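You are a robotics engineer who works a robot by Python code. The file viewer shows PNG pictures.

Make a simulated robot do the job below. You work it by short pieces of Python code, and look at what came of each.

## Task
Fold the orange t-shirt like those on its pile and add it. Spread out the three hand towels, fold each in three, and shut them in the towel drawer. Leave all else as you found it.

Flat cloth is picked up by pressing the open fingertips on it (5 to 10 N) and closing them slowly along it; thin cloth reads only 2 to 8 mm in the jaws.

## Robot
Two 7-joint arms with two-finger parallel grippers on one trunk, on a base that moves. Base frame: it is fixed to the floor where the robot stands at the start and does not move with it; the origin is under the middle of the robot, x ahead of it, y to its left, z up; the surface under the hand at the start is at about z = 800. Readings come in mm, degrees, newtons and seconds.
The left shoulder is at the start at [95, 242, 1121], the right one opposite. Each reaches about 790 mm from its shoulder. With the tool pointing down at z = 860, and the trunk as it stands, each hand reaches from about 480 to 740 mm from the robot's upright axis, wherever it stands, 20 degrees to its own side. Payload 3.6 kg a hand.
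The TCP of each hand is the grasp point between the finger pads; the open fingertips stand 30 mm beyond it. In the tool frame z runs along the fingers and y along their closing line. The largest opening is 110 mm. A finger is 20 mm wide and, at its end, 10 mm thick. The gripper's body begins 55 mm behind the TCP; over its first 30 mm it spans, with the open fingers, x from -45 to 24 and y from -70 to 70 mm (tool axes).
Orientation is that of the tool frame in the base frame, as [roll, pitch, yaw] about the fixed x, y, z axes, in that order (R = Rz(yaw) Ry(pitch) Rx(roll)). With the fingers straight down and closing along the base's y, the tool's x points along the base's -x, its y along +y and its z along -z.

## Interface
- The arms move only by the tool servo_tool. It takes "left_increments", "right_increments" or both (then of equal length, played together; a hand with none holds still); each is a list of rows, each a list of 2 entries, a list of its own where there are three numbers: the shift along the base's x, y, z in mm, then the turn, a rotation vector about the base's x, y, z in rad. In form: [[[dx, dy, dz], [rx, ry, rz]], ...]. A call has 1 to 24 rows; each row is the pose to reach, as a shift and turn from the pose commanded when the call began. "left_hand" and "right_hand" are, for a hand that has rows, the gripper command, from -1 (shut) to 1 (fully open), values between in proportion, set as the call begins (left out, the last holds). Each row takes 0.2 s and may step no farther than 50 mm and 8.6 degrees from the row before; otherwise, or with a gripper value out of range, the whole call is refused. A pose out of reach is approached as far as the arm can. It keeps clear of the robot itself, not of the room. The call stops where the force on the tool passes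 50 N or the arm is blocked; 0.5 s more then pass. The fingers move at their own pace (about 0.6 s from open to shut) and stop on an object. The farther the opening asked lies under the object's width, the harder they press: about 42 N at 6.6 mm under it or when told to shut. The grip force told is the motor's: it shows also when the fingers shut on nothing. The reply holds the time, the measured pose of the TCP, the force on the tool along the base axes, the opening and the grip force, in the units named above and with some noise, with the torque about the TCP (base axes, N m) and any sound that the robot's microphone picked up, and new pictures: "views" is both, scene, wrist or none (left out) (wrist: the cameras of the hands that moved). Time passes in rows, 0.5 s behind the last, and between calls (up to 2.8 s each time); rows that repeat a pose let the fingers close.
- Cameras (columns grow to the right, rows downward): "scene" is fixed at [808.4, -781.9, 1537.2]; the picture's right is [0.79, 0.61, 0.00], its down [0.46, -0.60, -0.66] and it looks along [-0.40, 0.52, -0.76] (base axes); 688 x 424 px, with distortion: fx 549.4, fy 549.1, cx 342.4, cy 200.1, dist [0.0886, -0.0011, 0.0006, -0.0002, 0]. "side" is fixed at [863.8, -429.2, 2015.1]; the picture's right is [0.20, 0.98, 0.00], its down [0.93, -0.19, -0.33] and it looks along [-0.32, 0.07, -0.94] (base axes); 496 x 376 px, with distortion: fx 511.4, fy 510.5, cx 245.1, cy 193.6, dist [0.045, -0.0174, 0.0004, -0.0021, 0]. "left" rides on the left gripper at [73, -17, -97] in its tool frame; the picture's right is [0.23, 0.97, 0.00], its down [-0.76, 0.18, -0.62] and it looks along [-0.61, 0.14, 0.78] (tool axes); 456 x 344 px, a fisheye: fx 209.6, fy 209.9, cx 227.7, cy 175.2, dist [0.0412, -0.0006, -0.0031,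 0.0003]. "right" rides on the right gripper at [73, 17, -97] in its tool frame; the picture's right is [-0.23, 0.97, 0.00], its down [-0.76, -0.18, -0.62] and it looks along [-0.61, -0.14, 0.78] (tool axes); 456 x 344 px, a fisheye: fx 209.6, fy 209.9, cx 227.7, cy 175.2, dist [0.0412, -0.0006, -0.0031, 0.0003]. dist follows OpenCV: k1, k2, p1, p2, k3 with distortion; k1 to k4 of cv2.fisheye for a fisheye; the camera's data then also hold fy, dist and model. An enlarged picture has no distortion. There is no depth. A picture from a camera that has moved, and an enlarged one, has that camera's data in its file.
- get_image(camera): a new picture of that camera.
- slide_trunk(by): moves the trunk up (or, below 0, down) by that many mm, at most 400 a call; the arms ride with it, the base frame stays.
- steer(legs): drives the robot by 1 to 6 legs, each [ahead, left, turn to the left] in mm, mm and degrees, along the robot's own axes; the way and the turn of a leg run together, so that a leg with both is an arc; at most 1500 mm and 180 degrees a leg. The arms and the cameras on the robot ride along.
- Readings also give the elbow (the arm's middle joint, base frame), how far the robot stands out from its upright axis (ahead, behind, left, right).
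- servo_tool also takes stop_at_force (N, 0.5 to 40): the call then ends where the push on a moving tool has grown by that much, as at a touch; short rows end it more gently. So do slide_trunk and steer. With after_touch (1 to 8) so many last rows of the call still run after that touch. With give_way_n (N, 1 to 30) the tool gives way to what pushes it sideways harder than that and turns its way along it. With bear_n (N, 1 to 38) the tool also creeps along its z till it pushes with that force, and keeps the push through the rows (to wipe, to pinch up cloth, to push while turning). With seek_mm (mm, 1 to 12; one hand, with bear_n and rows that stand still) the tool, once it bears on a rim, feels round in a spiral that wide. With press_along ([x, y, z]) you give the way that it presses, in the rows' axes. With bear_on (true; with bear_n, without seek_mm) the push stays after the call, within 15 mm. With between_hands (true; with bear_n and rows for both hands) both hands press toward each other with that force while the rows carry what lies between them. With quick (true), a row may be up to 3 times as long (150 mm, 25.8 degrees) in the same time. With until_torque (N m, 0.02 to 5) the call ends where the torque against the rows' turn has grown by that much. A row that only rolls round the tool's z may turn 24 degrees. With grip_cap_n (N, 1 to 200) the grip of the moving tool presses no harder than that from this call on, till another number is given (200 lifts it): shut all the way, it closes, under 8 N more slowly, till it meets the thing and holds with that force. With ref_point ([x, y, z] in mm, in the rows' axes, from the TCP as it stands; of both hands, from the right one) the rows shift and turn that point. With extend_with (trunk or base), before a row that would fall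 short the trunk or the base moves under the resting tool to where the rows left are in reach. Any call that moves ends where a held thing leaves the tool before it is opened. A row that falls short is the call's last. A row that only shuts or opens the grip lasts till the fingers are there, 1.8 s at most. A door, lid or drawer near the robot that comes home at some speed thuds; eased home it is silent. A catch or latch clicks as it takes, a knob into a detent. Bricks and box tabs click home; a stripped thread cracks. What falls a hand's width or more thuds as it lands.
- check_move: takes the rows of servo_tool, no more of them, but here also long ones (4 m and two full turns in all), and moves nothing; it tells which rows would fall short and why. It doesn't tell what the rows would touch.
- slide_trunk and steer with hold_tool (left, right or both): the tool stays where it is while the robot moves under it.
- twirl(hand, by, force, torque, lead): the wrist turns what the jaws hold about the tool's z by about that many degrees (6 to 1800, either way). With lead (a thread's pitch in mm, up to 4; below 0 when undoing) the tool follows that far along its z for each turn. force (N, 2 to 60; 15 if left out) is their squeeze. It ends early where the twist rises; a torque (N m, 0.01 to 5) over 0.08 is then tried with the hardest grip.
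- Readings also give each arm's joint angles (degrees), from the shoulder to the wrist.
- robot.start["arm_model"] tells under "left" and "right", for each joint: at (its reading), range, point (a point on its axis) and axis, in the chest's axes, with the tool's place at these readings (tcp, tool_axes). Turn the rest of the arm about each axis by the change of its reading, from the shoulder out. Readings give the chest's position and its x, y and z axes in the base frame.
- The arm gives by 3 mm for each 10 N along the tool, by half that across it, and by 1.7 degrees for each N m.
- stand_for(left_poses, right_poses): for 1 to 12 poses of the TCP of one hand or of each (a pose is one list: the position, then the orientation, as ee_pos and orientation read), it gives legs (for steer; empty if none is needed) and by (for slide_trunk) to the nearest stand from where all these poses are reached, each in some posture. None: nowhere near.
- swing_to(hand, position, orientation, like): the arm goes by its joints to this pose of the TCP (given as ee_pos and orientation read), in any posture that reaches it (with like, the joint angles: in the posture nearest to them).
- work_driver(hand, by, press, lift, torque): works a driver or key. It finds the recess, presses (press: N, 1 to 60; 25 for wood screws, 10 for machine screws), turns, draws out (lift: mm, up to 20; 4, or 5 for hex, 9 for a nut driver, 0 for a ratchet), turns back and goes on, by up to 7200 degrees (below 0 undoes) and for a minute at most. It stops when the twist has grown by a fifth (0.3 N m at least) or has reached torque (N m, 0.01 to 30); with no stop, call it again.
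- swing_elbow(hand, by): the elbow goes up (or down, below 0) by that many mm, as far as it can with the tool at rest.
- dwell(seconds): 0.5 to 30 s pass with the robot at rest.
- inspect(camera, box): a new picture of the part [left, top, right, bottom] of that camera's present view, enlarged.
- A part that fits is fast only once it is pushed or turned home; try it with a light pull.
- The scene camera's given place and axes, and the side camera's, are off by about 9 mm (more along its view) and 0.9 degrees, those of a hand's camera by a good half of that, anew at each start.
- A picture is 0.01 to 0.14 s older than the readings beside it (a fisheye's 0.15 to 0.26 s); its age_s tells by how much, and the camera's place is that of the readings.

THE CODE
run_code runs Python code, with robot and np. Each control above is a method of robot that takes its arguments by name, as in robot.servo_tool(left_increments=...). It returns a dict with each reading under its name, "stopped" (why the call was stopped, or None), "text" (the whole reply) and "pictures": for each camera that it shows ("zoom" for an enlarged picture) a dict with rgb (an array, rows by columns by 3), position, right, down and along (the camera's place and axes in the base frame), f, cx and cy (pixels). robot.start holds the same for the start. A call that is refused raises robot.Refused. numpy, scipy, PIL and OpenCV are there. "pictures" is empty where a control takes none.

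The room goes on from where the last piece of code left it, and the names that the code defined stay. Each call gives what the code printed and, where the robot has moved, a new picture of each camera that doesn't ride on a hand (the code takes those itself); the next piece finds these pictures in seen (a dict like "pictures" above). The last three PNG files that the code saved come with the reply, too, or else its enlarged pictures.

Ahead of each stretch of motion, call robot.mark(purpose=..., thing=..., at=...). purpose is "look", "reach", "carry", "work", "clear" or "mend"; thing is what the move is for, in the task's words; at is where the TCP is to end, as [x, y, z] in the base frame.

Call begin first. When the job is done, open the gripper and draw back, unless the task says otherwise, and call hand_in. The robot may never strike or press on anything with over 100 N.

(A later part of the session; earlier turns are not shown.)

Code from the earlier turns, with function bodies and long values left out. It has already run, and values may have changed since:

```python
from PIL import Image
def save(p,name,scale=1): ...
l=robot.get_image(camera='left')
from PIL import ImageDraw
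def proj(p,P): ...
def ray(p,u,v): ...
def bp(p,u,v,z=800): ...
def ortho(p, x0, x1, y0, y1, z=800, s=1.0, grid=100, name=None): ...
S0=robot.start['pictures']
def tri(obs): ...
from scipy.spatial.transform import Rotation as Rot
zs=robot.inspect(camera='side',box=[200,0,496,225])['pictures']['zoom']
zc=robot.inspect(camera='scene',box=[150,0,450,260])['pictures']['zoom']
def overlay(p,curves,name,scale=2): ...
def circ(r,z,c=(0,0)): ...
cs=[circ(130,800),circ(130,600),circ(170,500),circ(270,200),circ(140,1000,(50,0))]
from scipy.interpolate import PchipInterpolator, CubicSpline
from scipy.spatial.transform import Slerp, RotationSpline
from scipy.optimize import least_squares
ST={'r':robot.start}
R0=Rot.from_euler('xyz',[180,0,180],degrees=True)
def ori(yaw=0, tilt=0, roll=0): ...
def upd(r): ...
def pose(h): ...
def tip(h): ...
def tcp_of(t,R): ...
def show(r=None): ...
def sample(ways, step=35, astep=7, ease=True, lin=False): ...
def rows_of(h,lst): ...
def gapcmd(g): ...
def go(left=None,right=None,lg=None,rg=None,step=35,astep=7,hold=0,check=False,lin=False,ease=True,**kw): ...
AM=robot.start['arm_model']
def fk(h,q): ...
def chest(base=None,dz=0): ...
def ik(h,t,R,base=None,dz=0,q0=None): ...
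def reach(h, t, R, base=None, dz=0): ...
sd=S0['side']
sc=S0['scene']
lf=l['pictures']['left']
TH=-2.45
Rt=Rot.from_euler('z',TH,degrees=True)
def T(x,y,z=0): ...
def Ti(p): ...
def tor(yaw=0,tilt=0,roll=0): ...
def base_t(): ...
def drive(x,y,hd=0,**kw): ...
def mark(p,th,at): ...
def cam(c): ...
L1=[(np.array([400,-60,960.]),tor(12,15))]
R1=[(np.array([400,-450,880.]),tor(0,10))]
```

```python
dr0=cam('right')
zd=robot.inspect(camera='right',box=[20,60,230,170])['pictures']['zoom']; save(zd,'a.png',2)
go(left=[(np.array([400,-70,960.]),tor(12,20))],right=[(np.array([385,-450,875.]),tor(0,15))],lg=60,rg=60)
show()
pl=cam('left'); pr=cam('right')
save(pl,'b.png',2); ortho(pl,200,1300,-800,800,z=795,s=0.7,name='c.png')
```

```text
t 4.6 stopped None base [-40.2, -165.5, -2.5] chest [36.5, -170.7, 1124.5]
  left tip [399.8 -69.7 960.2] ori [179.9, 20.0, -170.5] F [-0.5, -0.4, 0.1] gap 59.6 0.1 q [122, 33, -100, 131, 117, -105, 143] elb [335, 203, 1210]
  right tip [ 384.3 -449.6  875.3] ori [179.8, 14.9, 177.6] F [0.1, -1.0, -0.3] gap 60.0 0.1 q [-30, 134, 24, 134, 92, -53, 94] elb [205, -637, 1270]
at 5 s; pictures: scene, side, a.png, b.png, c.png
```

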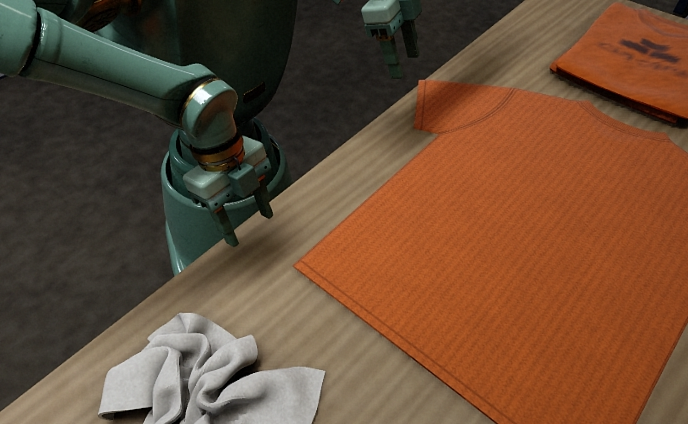

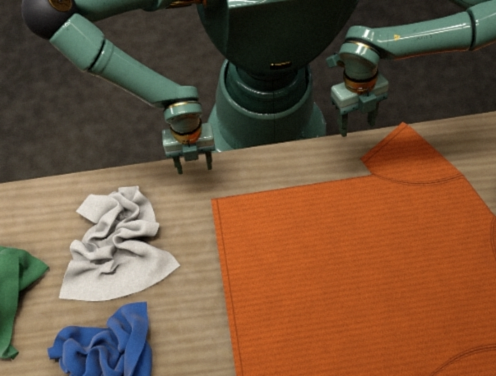

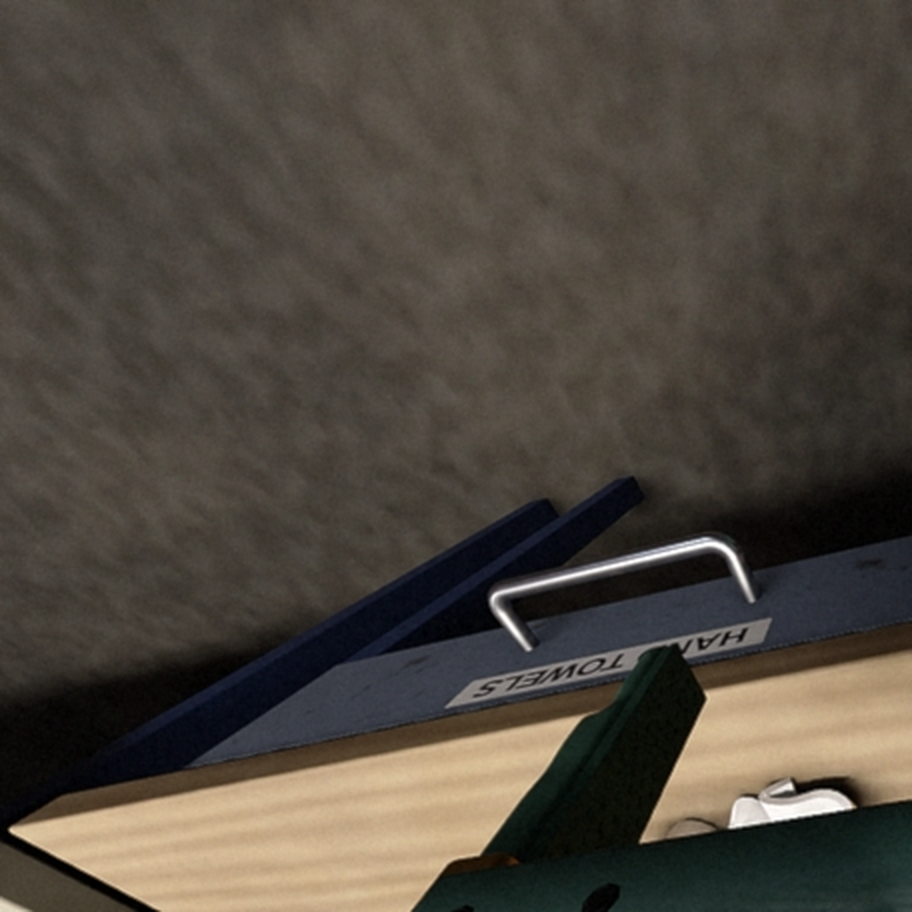

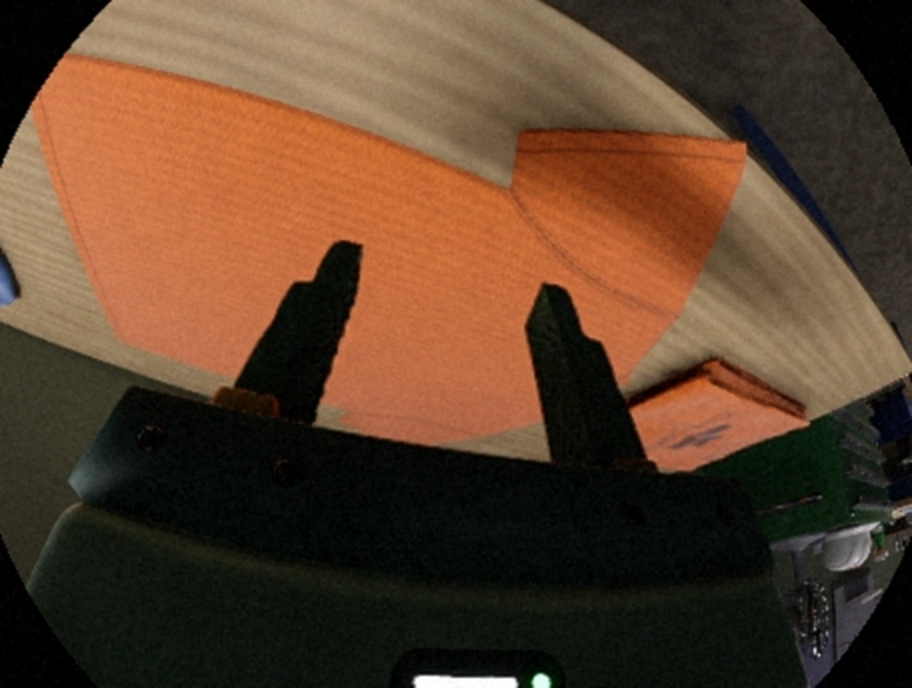

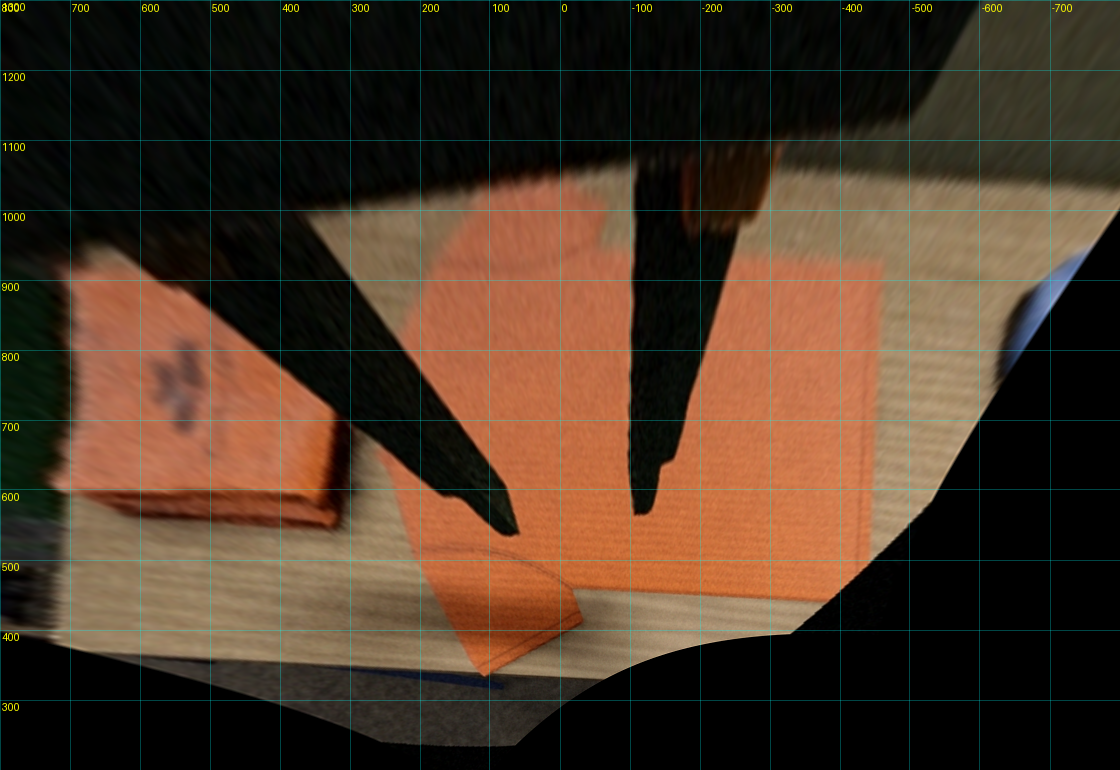

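```python
go(left=[(np.array([388,35,860.]),tor(30,15)),(np.array([387,47,815.]),tor(32,15))],right=[(np.array([450,-395,845.]),tor(0,15)),(np.array([458,-388,815.]),tor(0,15))])
show()
pl=cam('left'); pr=cam('right')
def two(name='a.png',s=1.5):
    global pl,pr
    pl=cam('left'); pr=cam('right')
    im=np.concatenate([pl['rgb'],pr['rgb']],1).astype(np.uint8)
    I=Image.fromarray(im); I.resize((int(I.width*s),int(I.height*s)),Image.LANCZOS).save(name)
two()
ortho(pl,300,520,-80,170,z=796,s=3,grid=20,name='b.png'); ortho(pr,380,600,-520,-280,z=796,s=3,grid=20,name='c.png')
```

```text
t 6.5 stopped None base [-40.2, -165.5, -2.5] chest [36.4, -170.3, 1124.0]
  left tip [386.7  47.4 814.7] ori [-180.0, 15.0, -150.5] F [0.3, -0.3, 0.0] gap 59.6 0.0 q [102, 53, -112, 134, 91, -98, 148] elb [287, 292, 1111]
  right tip [ 457.7 -387.5  814.8] ori [-180.0, 15.0, 177.5] F [-0.3, -0.8, -0.1] gap 60.0 0.0 q [-57, 143, 45, 116, 90, -60, 99] elb [289, -594, 1195]
at 6 s; pictures: scene, side, a.png, b.png, c.png
```

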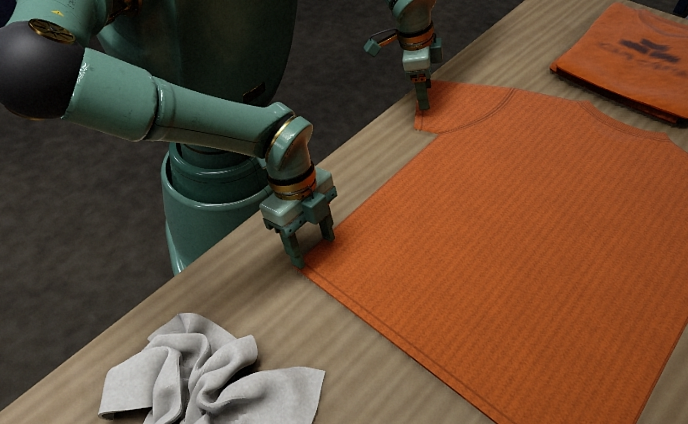

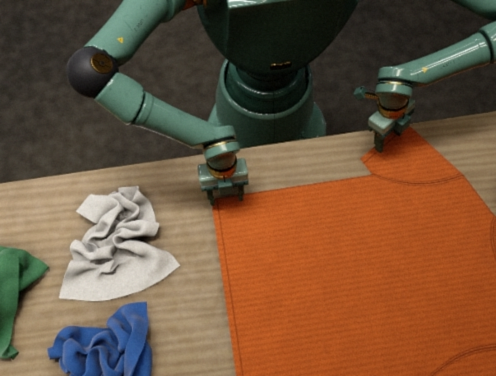

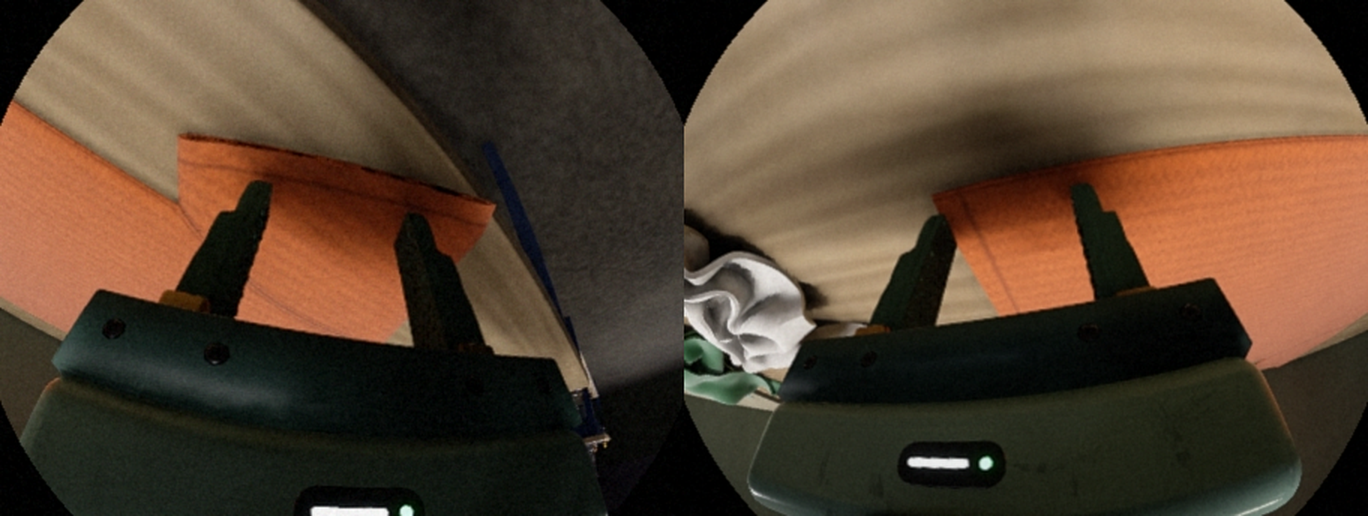

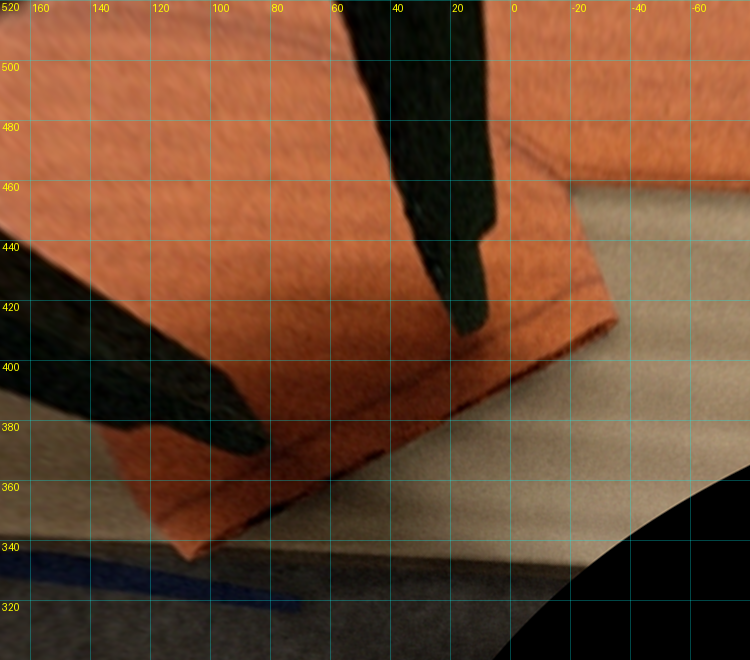

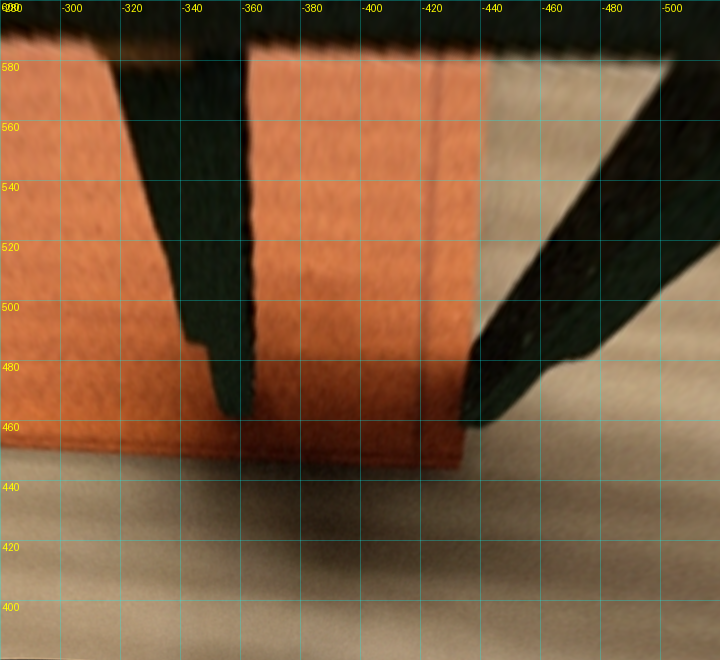

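```python
ZR=[[0,0,0],[0,0,0]]
def press(hands,n=7,rows=2,**kw):
    r=upd(robot.servo_tool(**{h+'_increments':[ZR]*rows for h in hands},bear_n=n,**kw)); return r
r=press(['left','right'],7,press_along=[0,0,-1]); print(r['text']); show()
```

```text
t: 7.2
left_ee_pos: [380.2, 42.9, 840.1]
left_orientation: [-180.0, 14.9, -150.5]
left_wrist_force: [-0.4, 0.2, 0.3]
left_mean force: [-0.05, 0.03, 0.03]
left_wrist_torque: [-0.02, -0.03, -0.01]
left_finger_gap: 59.6
left_finger_force: 0.1
left_joint angles: [101.9, 52.5, -111.6, 133.4, 90.6, -97.5, 147.8]
left_elbow: [288.0, 291.1, 1109.0]
right_ee_pos: [450.3, -388.1, 839.6]
right_orientation: [179.9, 15.0, 177.5]
right_wrist_force: [-0.2, -0.8, 0.2]
right_mean force: [-0.11, -0.83, 0.07]
right_wrist_torque: [0.1, -0.02, 0.03]
right_finger_gap: 60.0
right_finger_force: 0.0
right_joint angles: [-57.6, 143.4, 44.8, 115.6, 89.3, -59.1, 98.9]
right_elbow: [290.0, -594.2, 1192.1]
left joints allow a turn about the tool's z of: [320.0, -20.0]
right joints allow a turn about the tool's z of: [70.0, -270.0]
trunk travel left (down, up): [-238.0, 525.0]
robot x, y, heading: [-40.2, -165.5, -2.5]
stands out: [530.0, 300.0, 540.0, 490.0]
chest position: [36.4, -170.4, 1124.0]
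chest axes: [[0.9767, -0.0446, -0.2101], [0.0456, 0.999, 0.0], [0.2098, -0.0096, 0.9777]]
t 7.2 stopped None base [-40.2, -165.5, -2.5] chest [36.4, -170.4, 1124.0]
  left tip [386.9  46.7 811.1] ori [-180.0, 14.9, -150.5] F [-0.4, 0.2, 0.3] gap 59.6 0.1 q [102, 52, -112, 133, 91, -98, 148] elb [288, 291, 1109]
  right tip [ 458.1 -388.4  810.6] ori [179.9, 15.0, 177.5] F [-0.2, -0.8, 0.2] gap 60.0 0.0 q [-58, 143, 45, 116, 89, -59, 99] elb [290, -594, 1192]
at 7 s; pictures: scene, side
```

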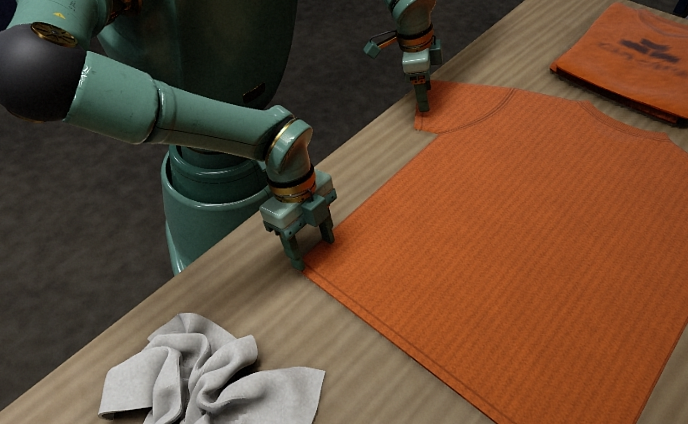

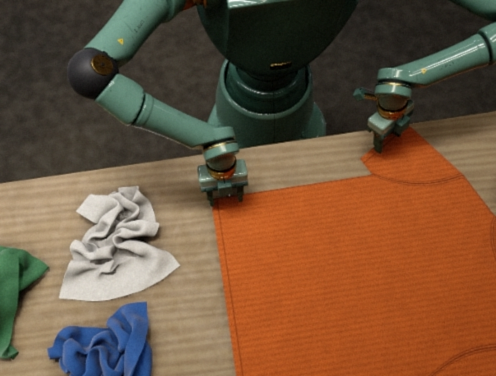

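```python
r=press(['left','right'],7,rows=9,press_along=[0,0,-1]); show(); print(r.get('left_mean force'),r.get('right_mean force'),r['left_wrist_torque'],r['right_wrist_torque']); two()
```

```text
t 9.2 stopped None base [-40.2, -165.5, -2.5] chest [35.6, -170.6, 1124.3]
  left tip [386.5  46.7 801.7] ori [179.9, 15.0, -150.5] F [-0.7, 0.4, 6.8] gap 59.6 0.3 q [100, 52, -112, 133, 89, -97, 148] elb [289, 290, 1103]
  right tip [ 457.7 -388.   806.2] ori [179.9, 15.1, 177.5] F [-0.3, -1.3, 6.5] gap 60.0 0.0 q [-58, 144, 45, 115, 88, -59, 99] elb [291, -593, 1189]
[-0.31, 0.2, 3.46] [-0.4, -1.28, 5.09] [0.09, 0.03, 0.0] [0.12, 0.02, 0.03]
at 9 s; pictures: scene, side, a.png
```

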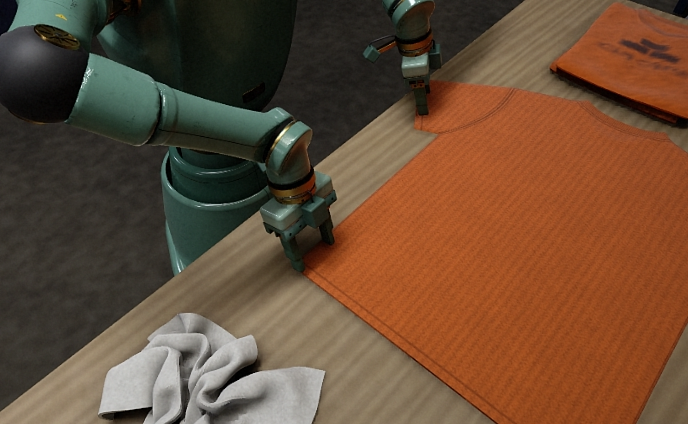

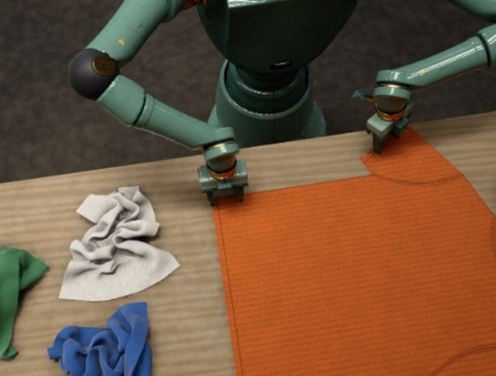

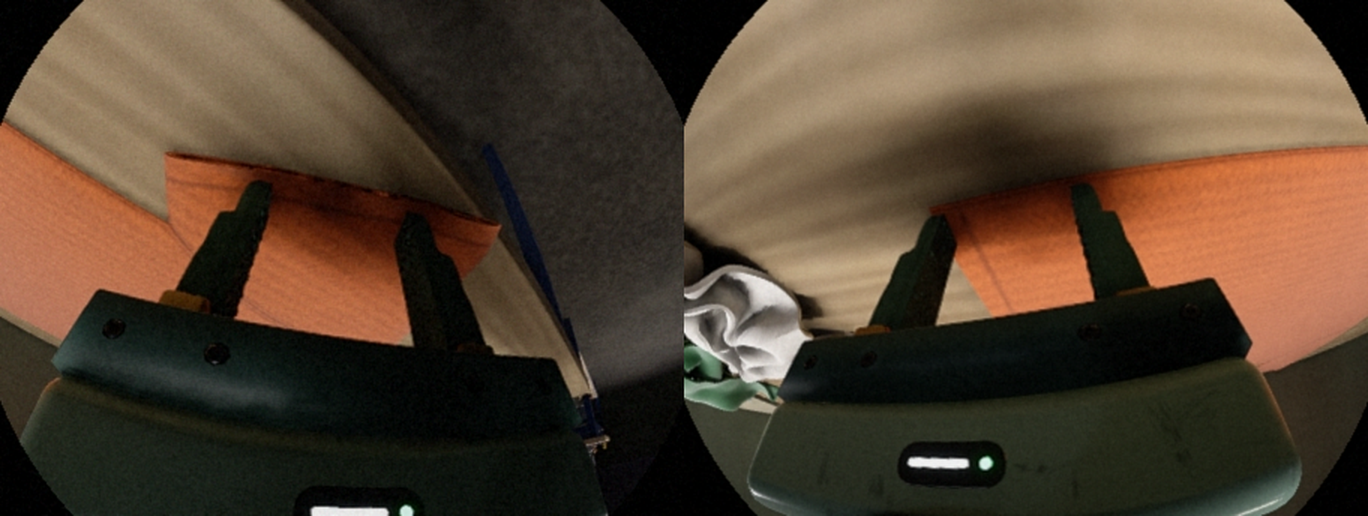

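```python
r=press(['left','right'],7,rows=7,press_along=[0,0,-1],left_hand=-1,right_hand=-1,grip_cap_n=40); show(); two()
z=robot.inspect(camera='scene',box=[240,200,400,320]); save(z['pictures']['zoom'],'b.png')
z=robot.inspect(camera='scene',box=[370,50,530,170]); save(z['pictures']['zoom'],'c.png')
```

```text
t 15.6 stopped None base [-40.2, -165.6, -2.5] chest [35.5, -170.7, 1124.4]
  left tip [386.5  46.7 802. ] ori [-179.9, 15.3, -150.3] F [1.5, -0.8, 5.4] gap 4.4 42.4 q [100, 52, -112, 133, 88, -97, 148] elb [289, 290, 1103]
  right tip [ 457.2 -387.5  806.4] ori [-179.9, 15.4, 177.7] F [-0.5, -1.6, 8.7] gap 4.6 13.6 q [-58, 144, 44, 115, 88, -58, 100] elb [292, -591, 1191]
at 16 s; pictures: scene, side, a.png, b.png, c.png
```

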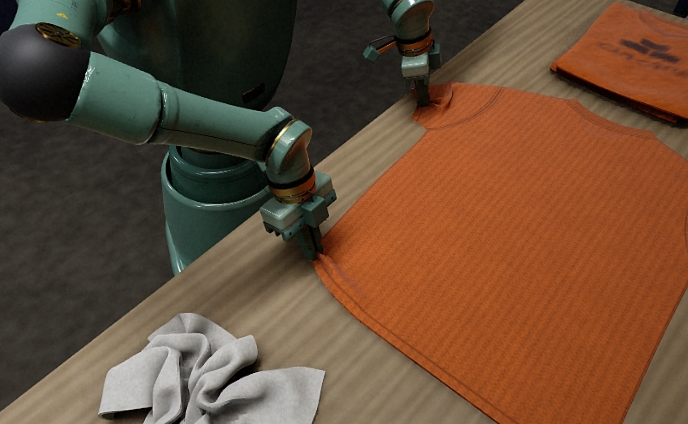

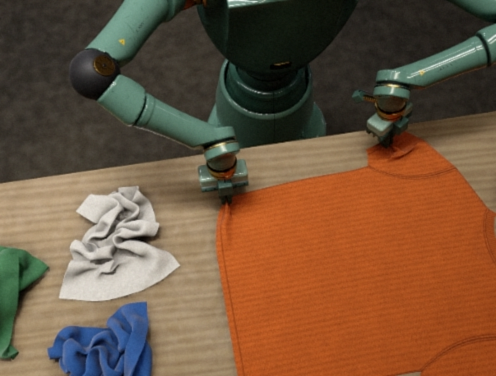

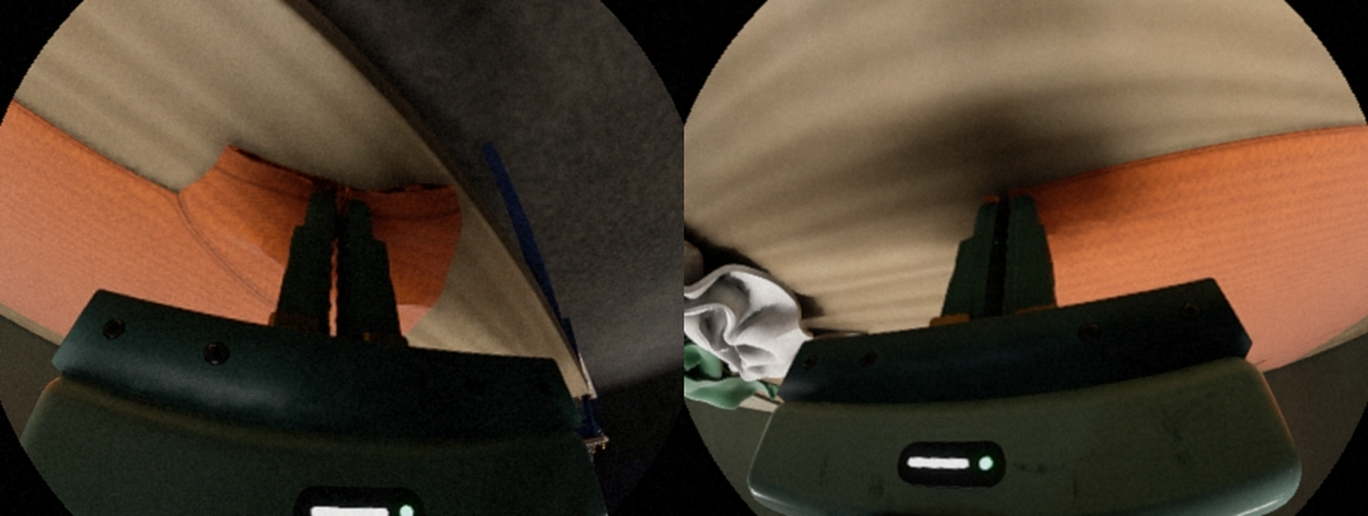

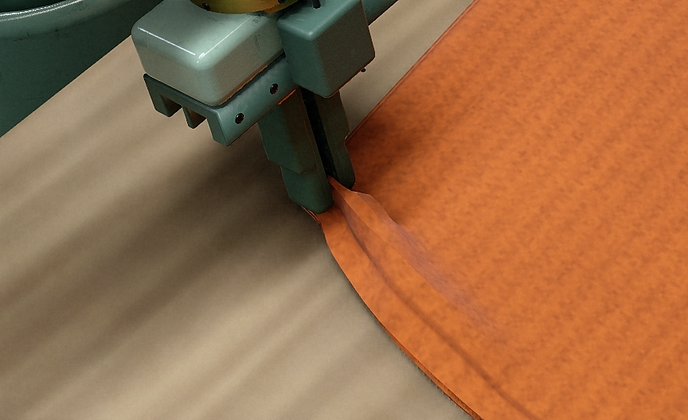

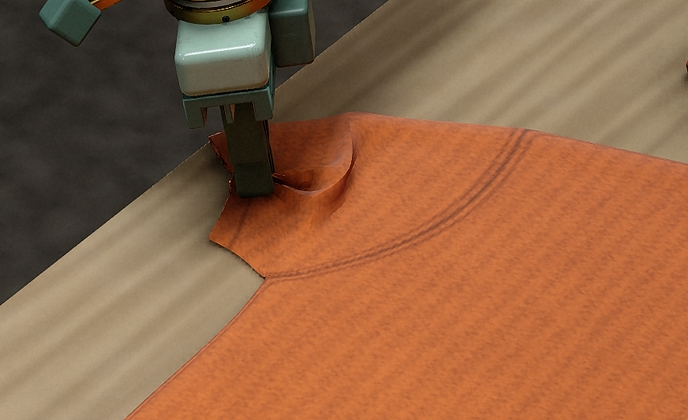

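```python
ZT=799
def totab(p):
    q=dict(p)
    for k in ('position','right','down','along'): q[k]=Rt.inv().apply(np.array(p[k],float))
    return q
def top(p,x0=250,x1=1100,y0=-600,y1=400,z=None,s=1.0,grid=50,name='a.png'):
    return ortho(totab(p),x0,x1,y0,y1,z=ZT+2 if z is None else z,s=s,grid=grid,name=name)
def tops(x0=250,x1=1100,y0=-600,y1=400,z=None,s=1.0,grid=50):
    global sd,sc
    sd=cam('side'); sc=cam('scene')
    top(sd,x0,x1,y0,y1,z,s,grid,'b.png'); top(sc,x0,x1,y0,y1,z,s,grid,'c.png')
def tt(h): return Ti(tip(h))
tops(); print(tt('left'),tt('right'))
```

```text
[384.15357368  63.15600786 801.96332152] [ 473.30374177 -367.57546377  806.37718193]
at 16 s; pictures: b.png, c.png
```

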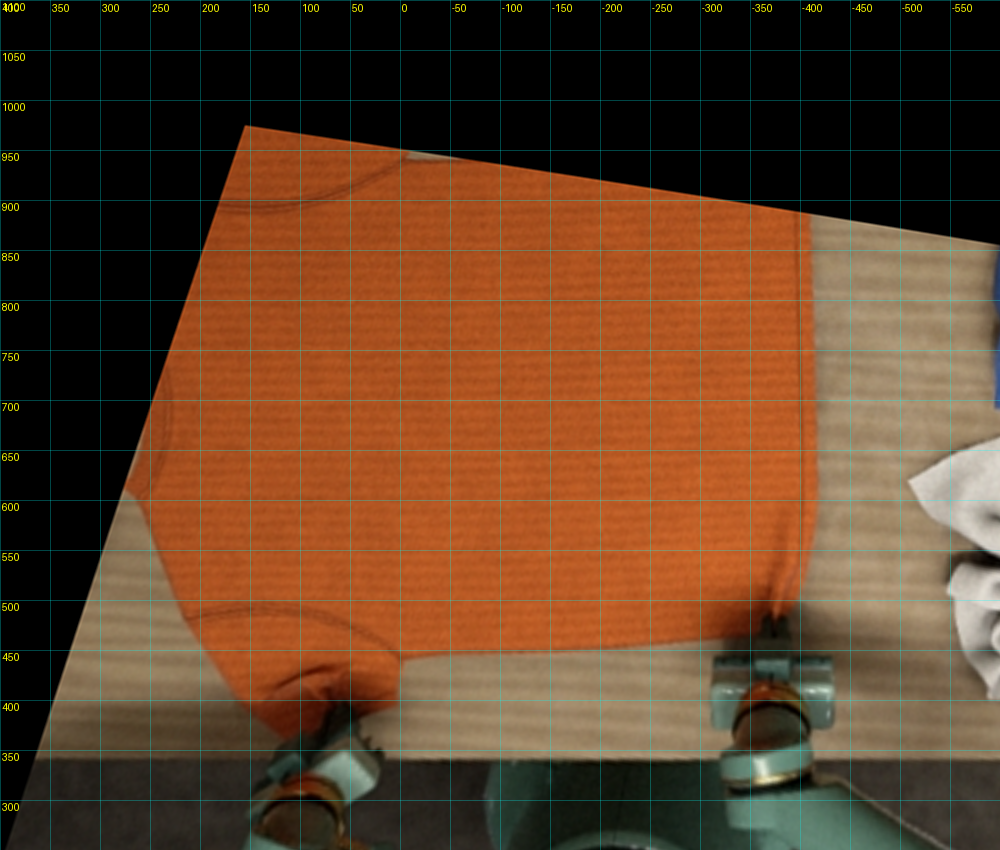

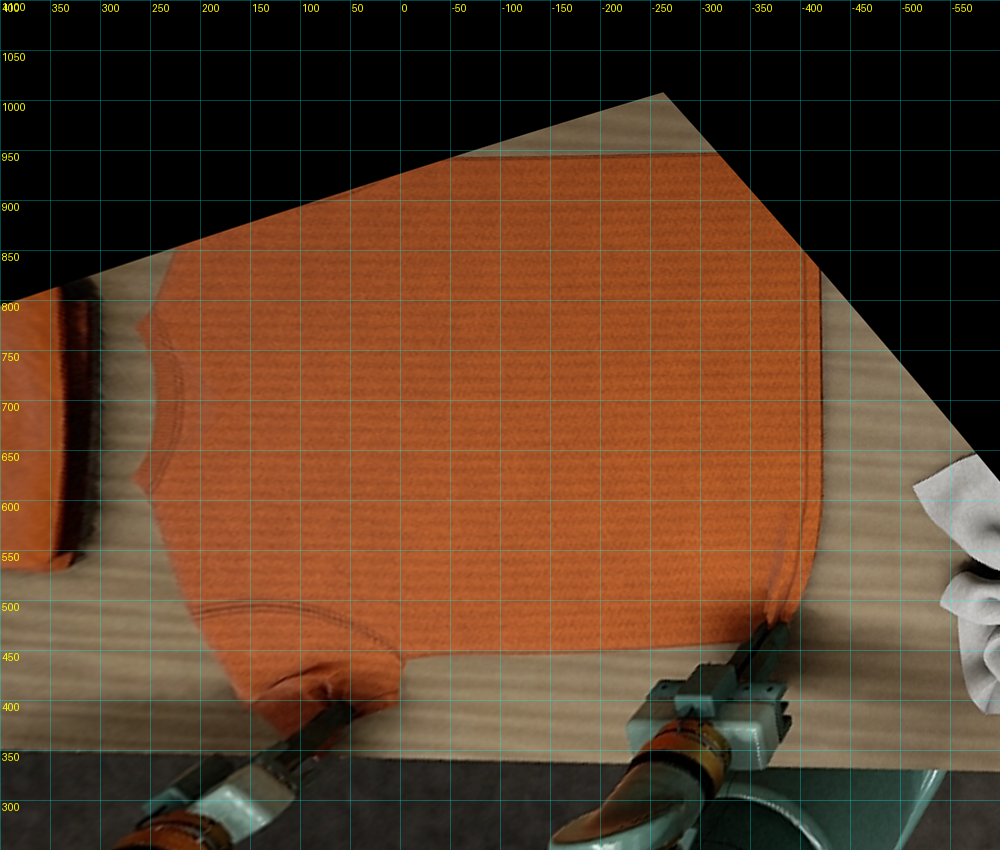

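```python
def W(x,y,z,yaw=0,tilt=0,roll=0): return (T(x,y,z),tor(yaw,tilt,roll))
mark('work','orange t-shirt',T(170,45,840))
go(left=[W(378,45,842,25,10)],right=[W(478,-350,838,0,10)],step=20,grip_cap_n=200); show()
drive(-238,-167,0); show(); tops(x0=100)
```

```text
t 16.9 stopped None base [-40.2, -165.5, -2.5] chest [36.7, -170.5, 1124.3]
  left tip [379.6  28.8 839.9] ori [-179.8, 9.6, -157.6] F [0.1, -0.1, -0.5] gap 4.1 41.9 q [105, 53, -108, 134, 101, -96, 138] elb [288, 291, 1124]
  right tip [ 463.2 -370.9  835.6] ori [-179.8, 9.7, 177.5] F [-0.5, -0.5, 0.0] gap 4.4 13.3 q [-56, 147, 48, 111, 105, -63, 91] elb [297, -578, 1206]
drive -> [-2.362e+02 -1.672e+02  2.000e-01] None
t 18.8 stopped None base [-243.1, -157.0, -2.3] chest [-164.9, -161.3, 1124.5]
  left tip [178.7  38.1 840.2] ori [-179.8, 9.6, -157.6] F [-0.1, -0.3, -0.3] gap 4.1 42.2 q [105, 53, -108, 134, 100, -96, 138] elb [88, 301, 1124]
  right tip [ 261.8 -361.8  835.8] ori [-179.9, 9.8, 177.4] F [-0.1, -0.5, 0.2] gap 4.4 13.0 q [-56, 147, 48, 111, 105, -63, 91] elb [96, -569, 1206]
at 19 s; pictures: scene, side, b.png, c.png
```

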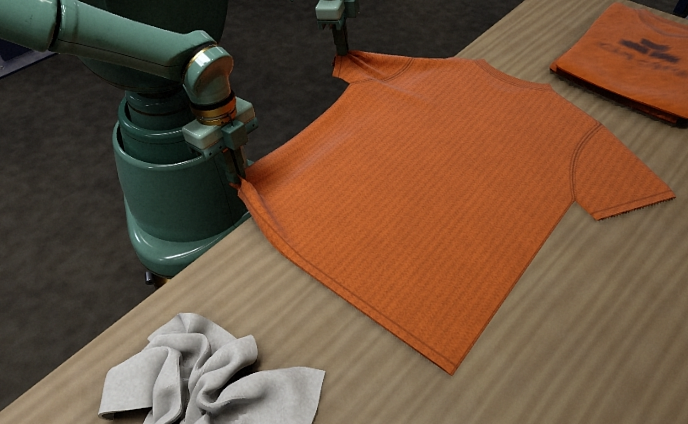

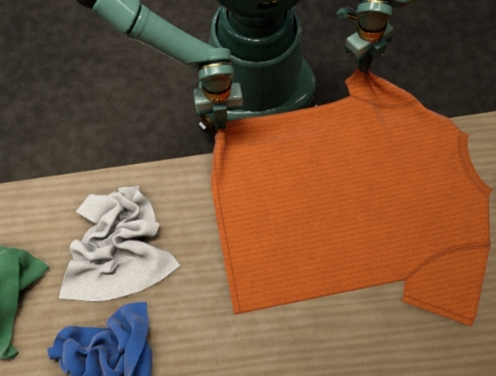

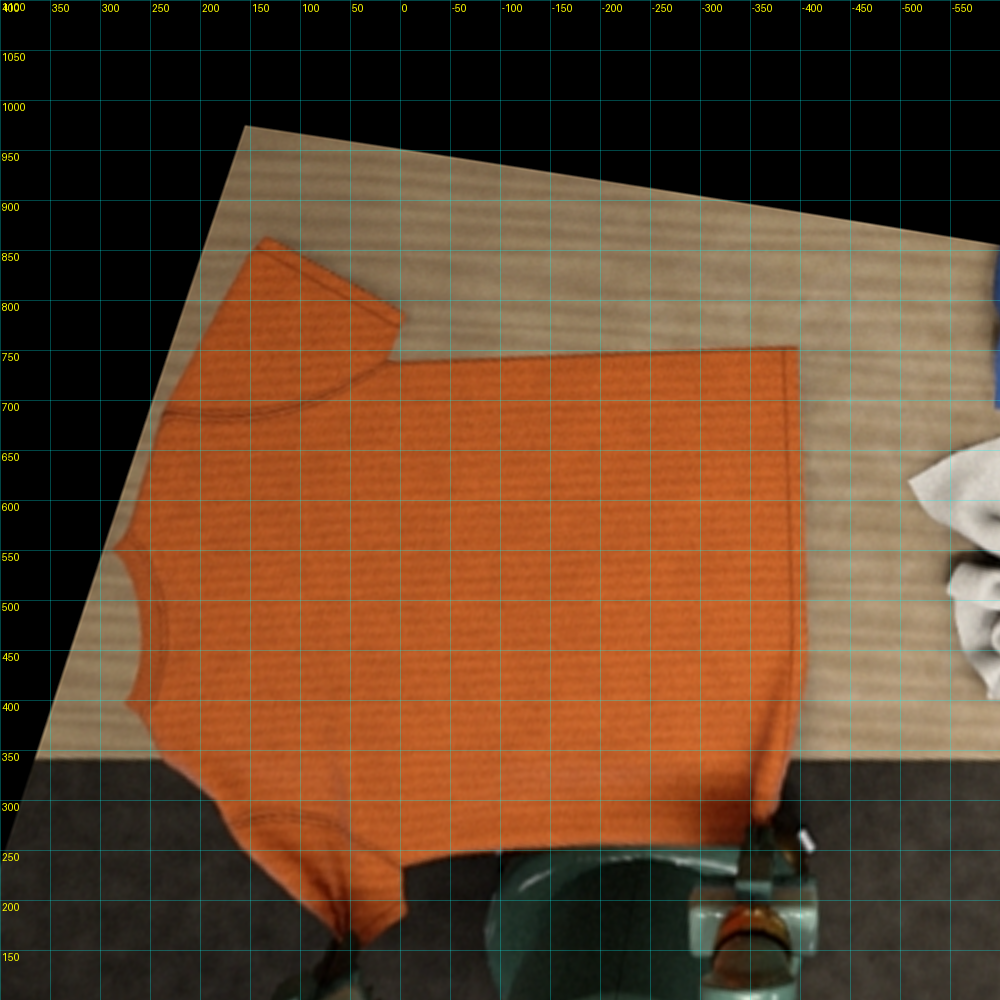

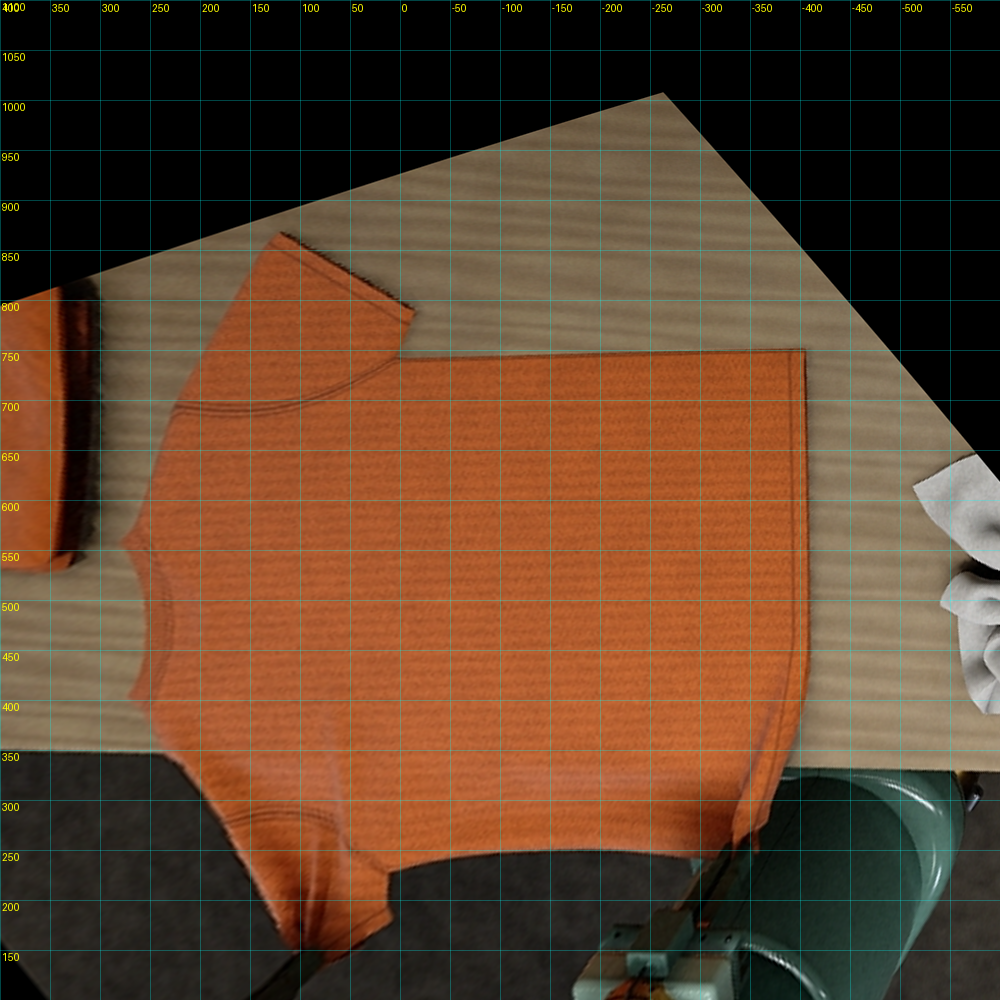

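```python
mark('work','orange t-shirt',T(540,68,840))
a=dict(left=[W(215,50,905,15,5),W(280,55,948,0,-5)],right=[W(278,-345,845,0,0),W(278,-340,852,0,-12)])
go(**a,check=True)
```

```text
6 rows: right hand would fall short: row 5, 6 (row 5: joint 1, 2 at its end (1 is at the shoulder); short by 4.0 mm and 4.0 degrees; another posture of the arm reaches the last pose; with extend_with the robot looks for a place from which the rows are in reach)
at 19 s; pictures: scene, side
```

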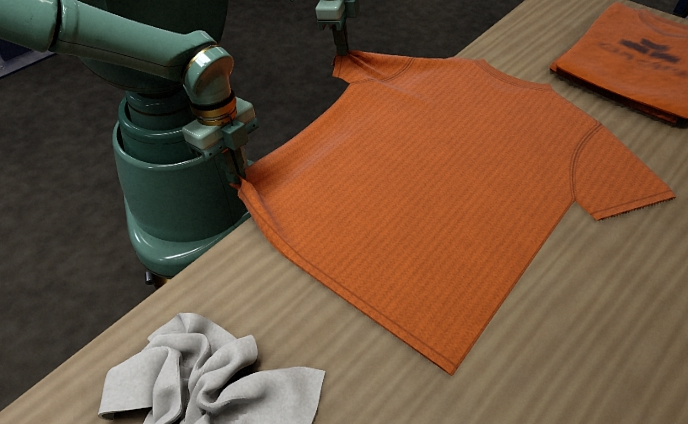

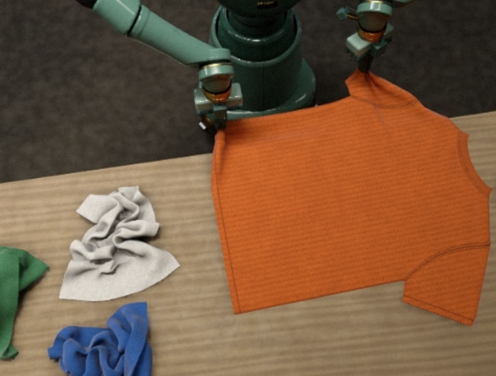

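```python
a=dict(left=[W(215,50,905,15,5),W(280,55,948,0,-5)],right=[W(278,-347,845,0,8),W(278,-344,852,0,6)])
r=go(**a,check=True)
if 'every row' in r['text']:
    go(**a); drive(-50,-167,0); show(); tops()
```

```text
6 rows: every row is in reach
drive -> [-4.69e+01 -1.70e+02 -1.00e-01] None
t 24.5 stopped None base [-54.1, -167.8, -2.6] chest [21.7, -170.1, 1126.0]
  left tip [468.3  33.9 947.4] ori [180.0, -5.0, 177.5] F [-0.1, 0.0, -0.4] gap 4.1 41.8 q [114, 44, -99, 98, 139, -112, 90] elb [300, 255, 1170]
  right tip [ 449.5 -365.1  851. ] ori [-179.9, 5.9, 177.5] F [-0.4, -0.6, -0.5] gap 4.4 12.7 q [-57, 147, 52, 107, 114, -69, 87] elb [282, -576, 1205]
at 25 s; pictures: scene, side, b.png, c.png
```

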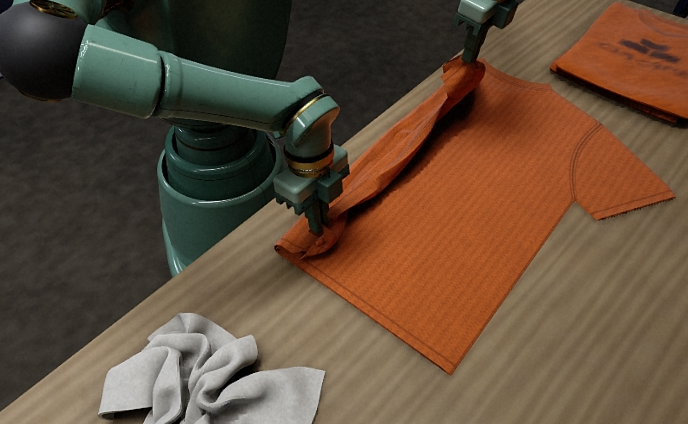

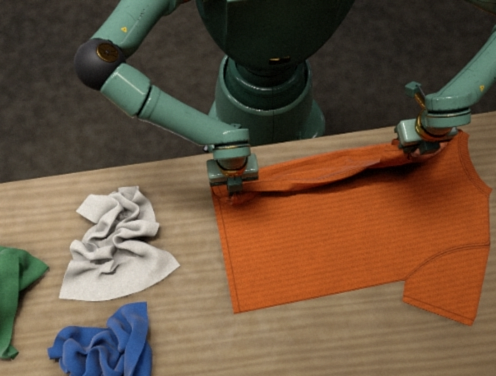

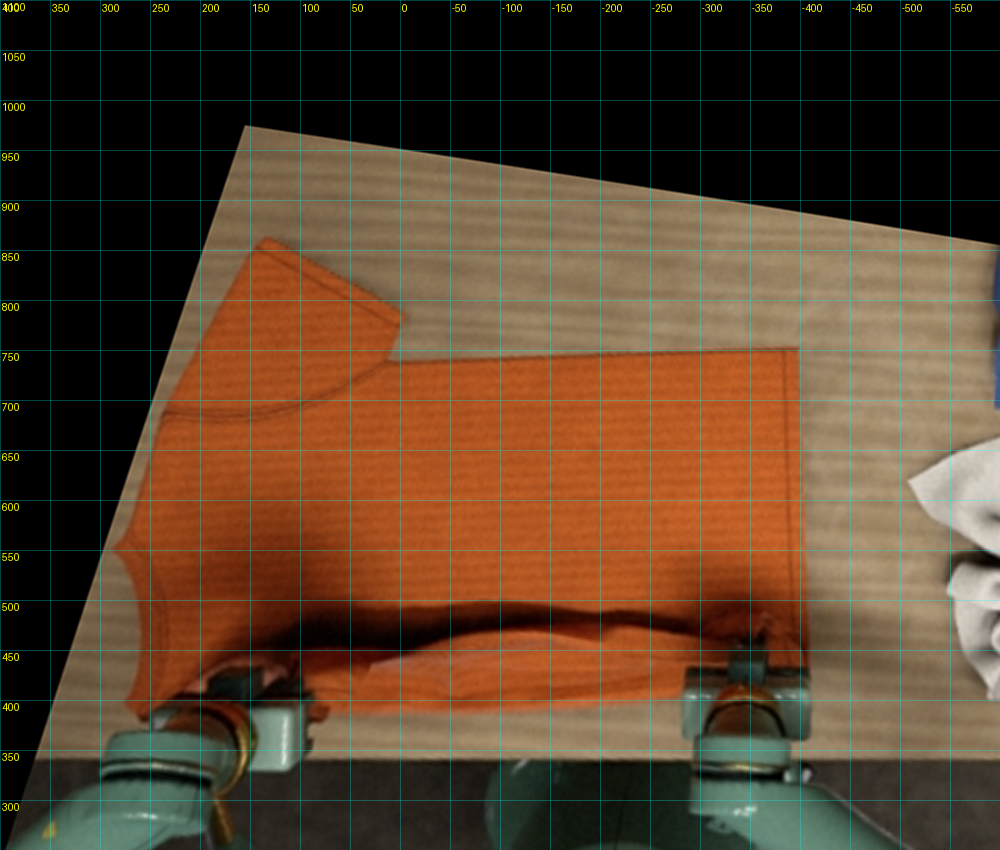

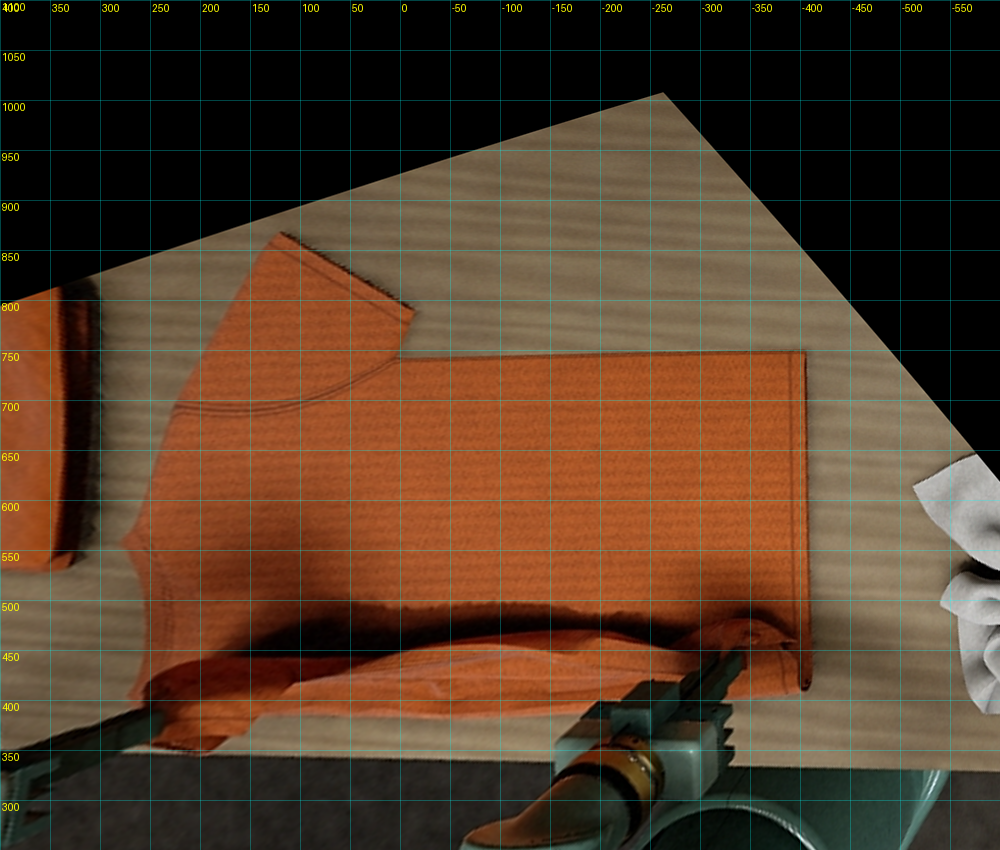

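```python
def zoom(c,box,name,s=1):
    z=robot.inspect(camera=c,box=[int(b) for b in box])['pictures']['zoom']; save(z,name,s); return z
def zat(c,P,half,name,s=1):
    p=S0[c] if c in ('scene','side') else cam(c)
    u,v=proj(p,np.array(P,float)); H,Wd=p['rgb'].shape[:2]; hw=half*Wd/H
    u=np.clip(u,hw,Wd-hw); v=np.clip(v,half,H-half)
    return zoom(c,[u-hw,v-half,u+hw,v+half],name,s)
zat('scene',T(440,-340,830),50,'a.png',1.3); zat('scene',T(430,50,880),60,'b.png',1.3); two('c.png')
```

```text
at 25 s; pictures: a.png, b.png, c.png
```

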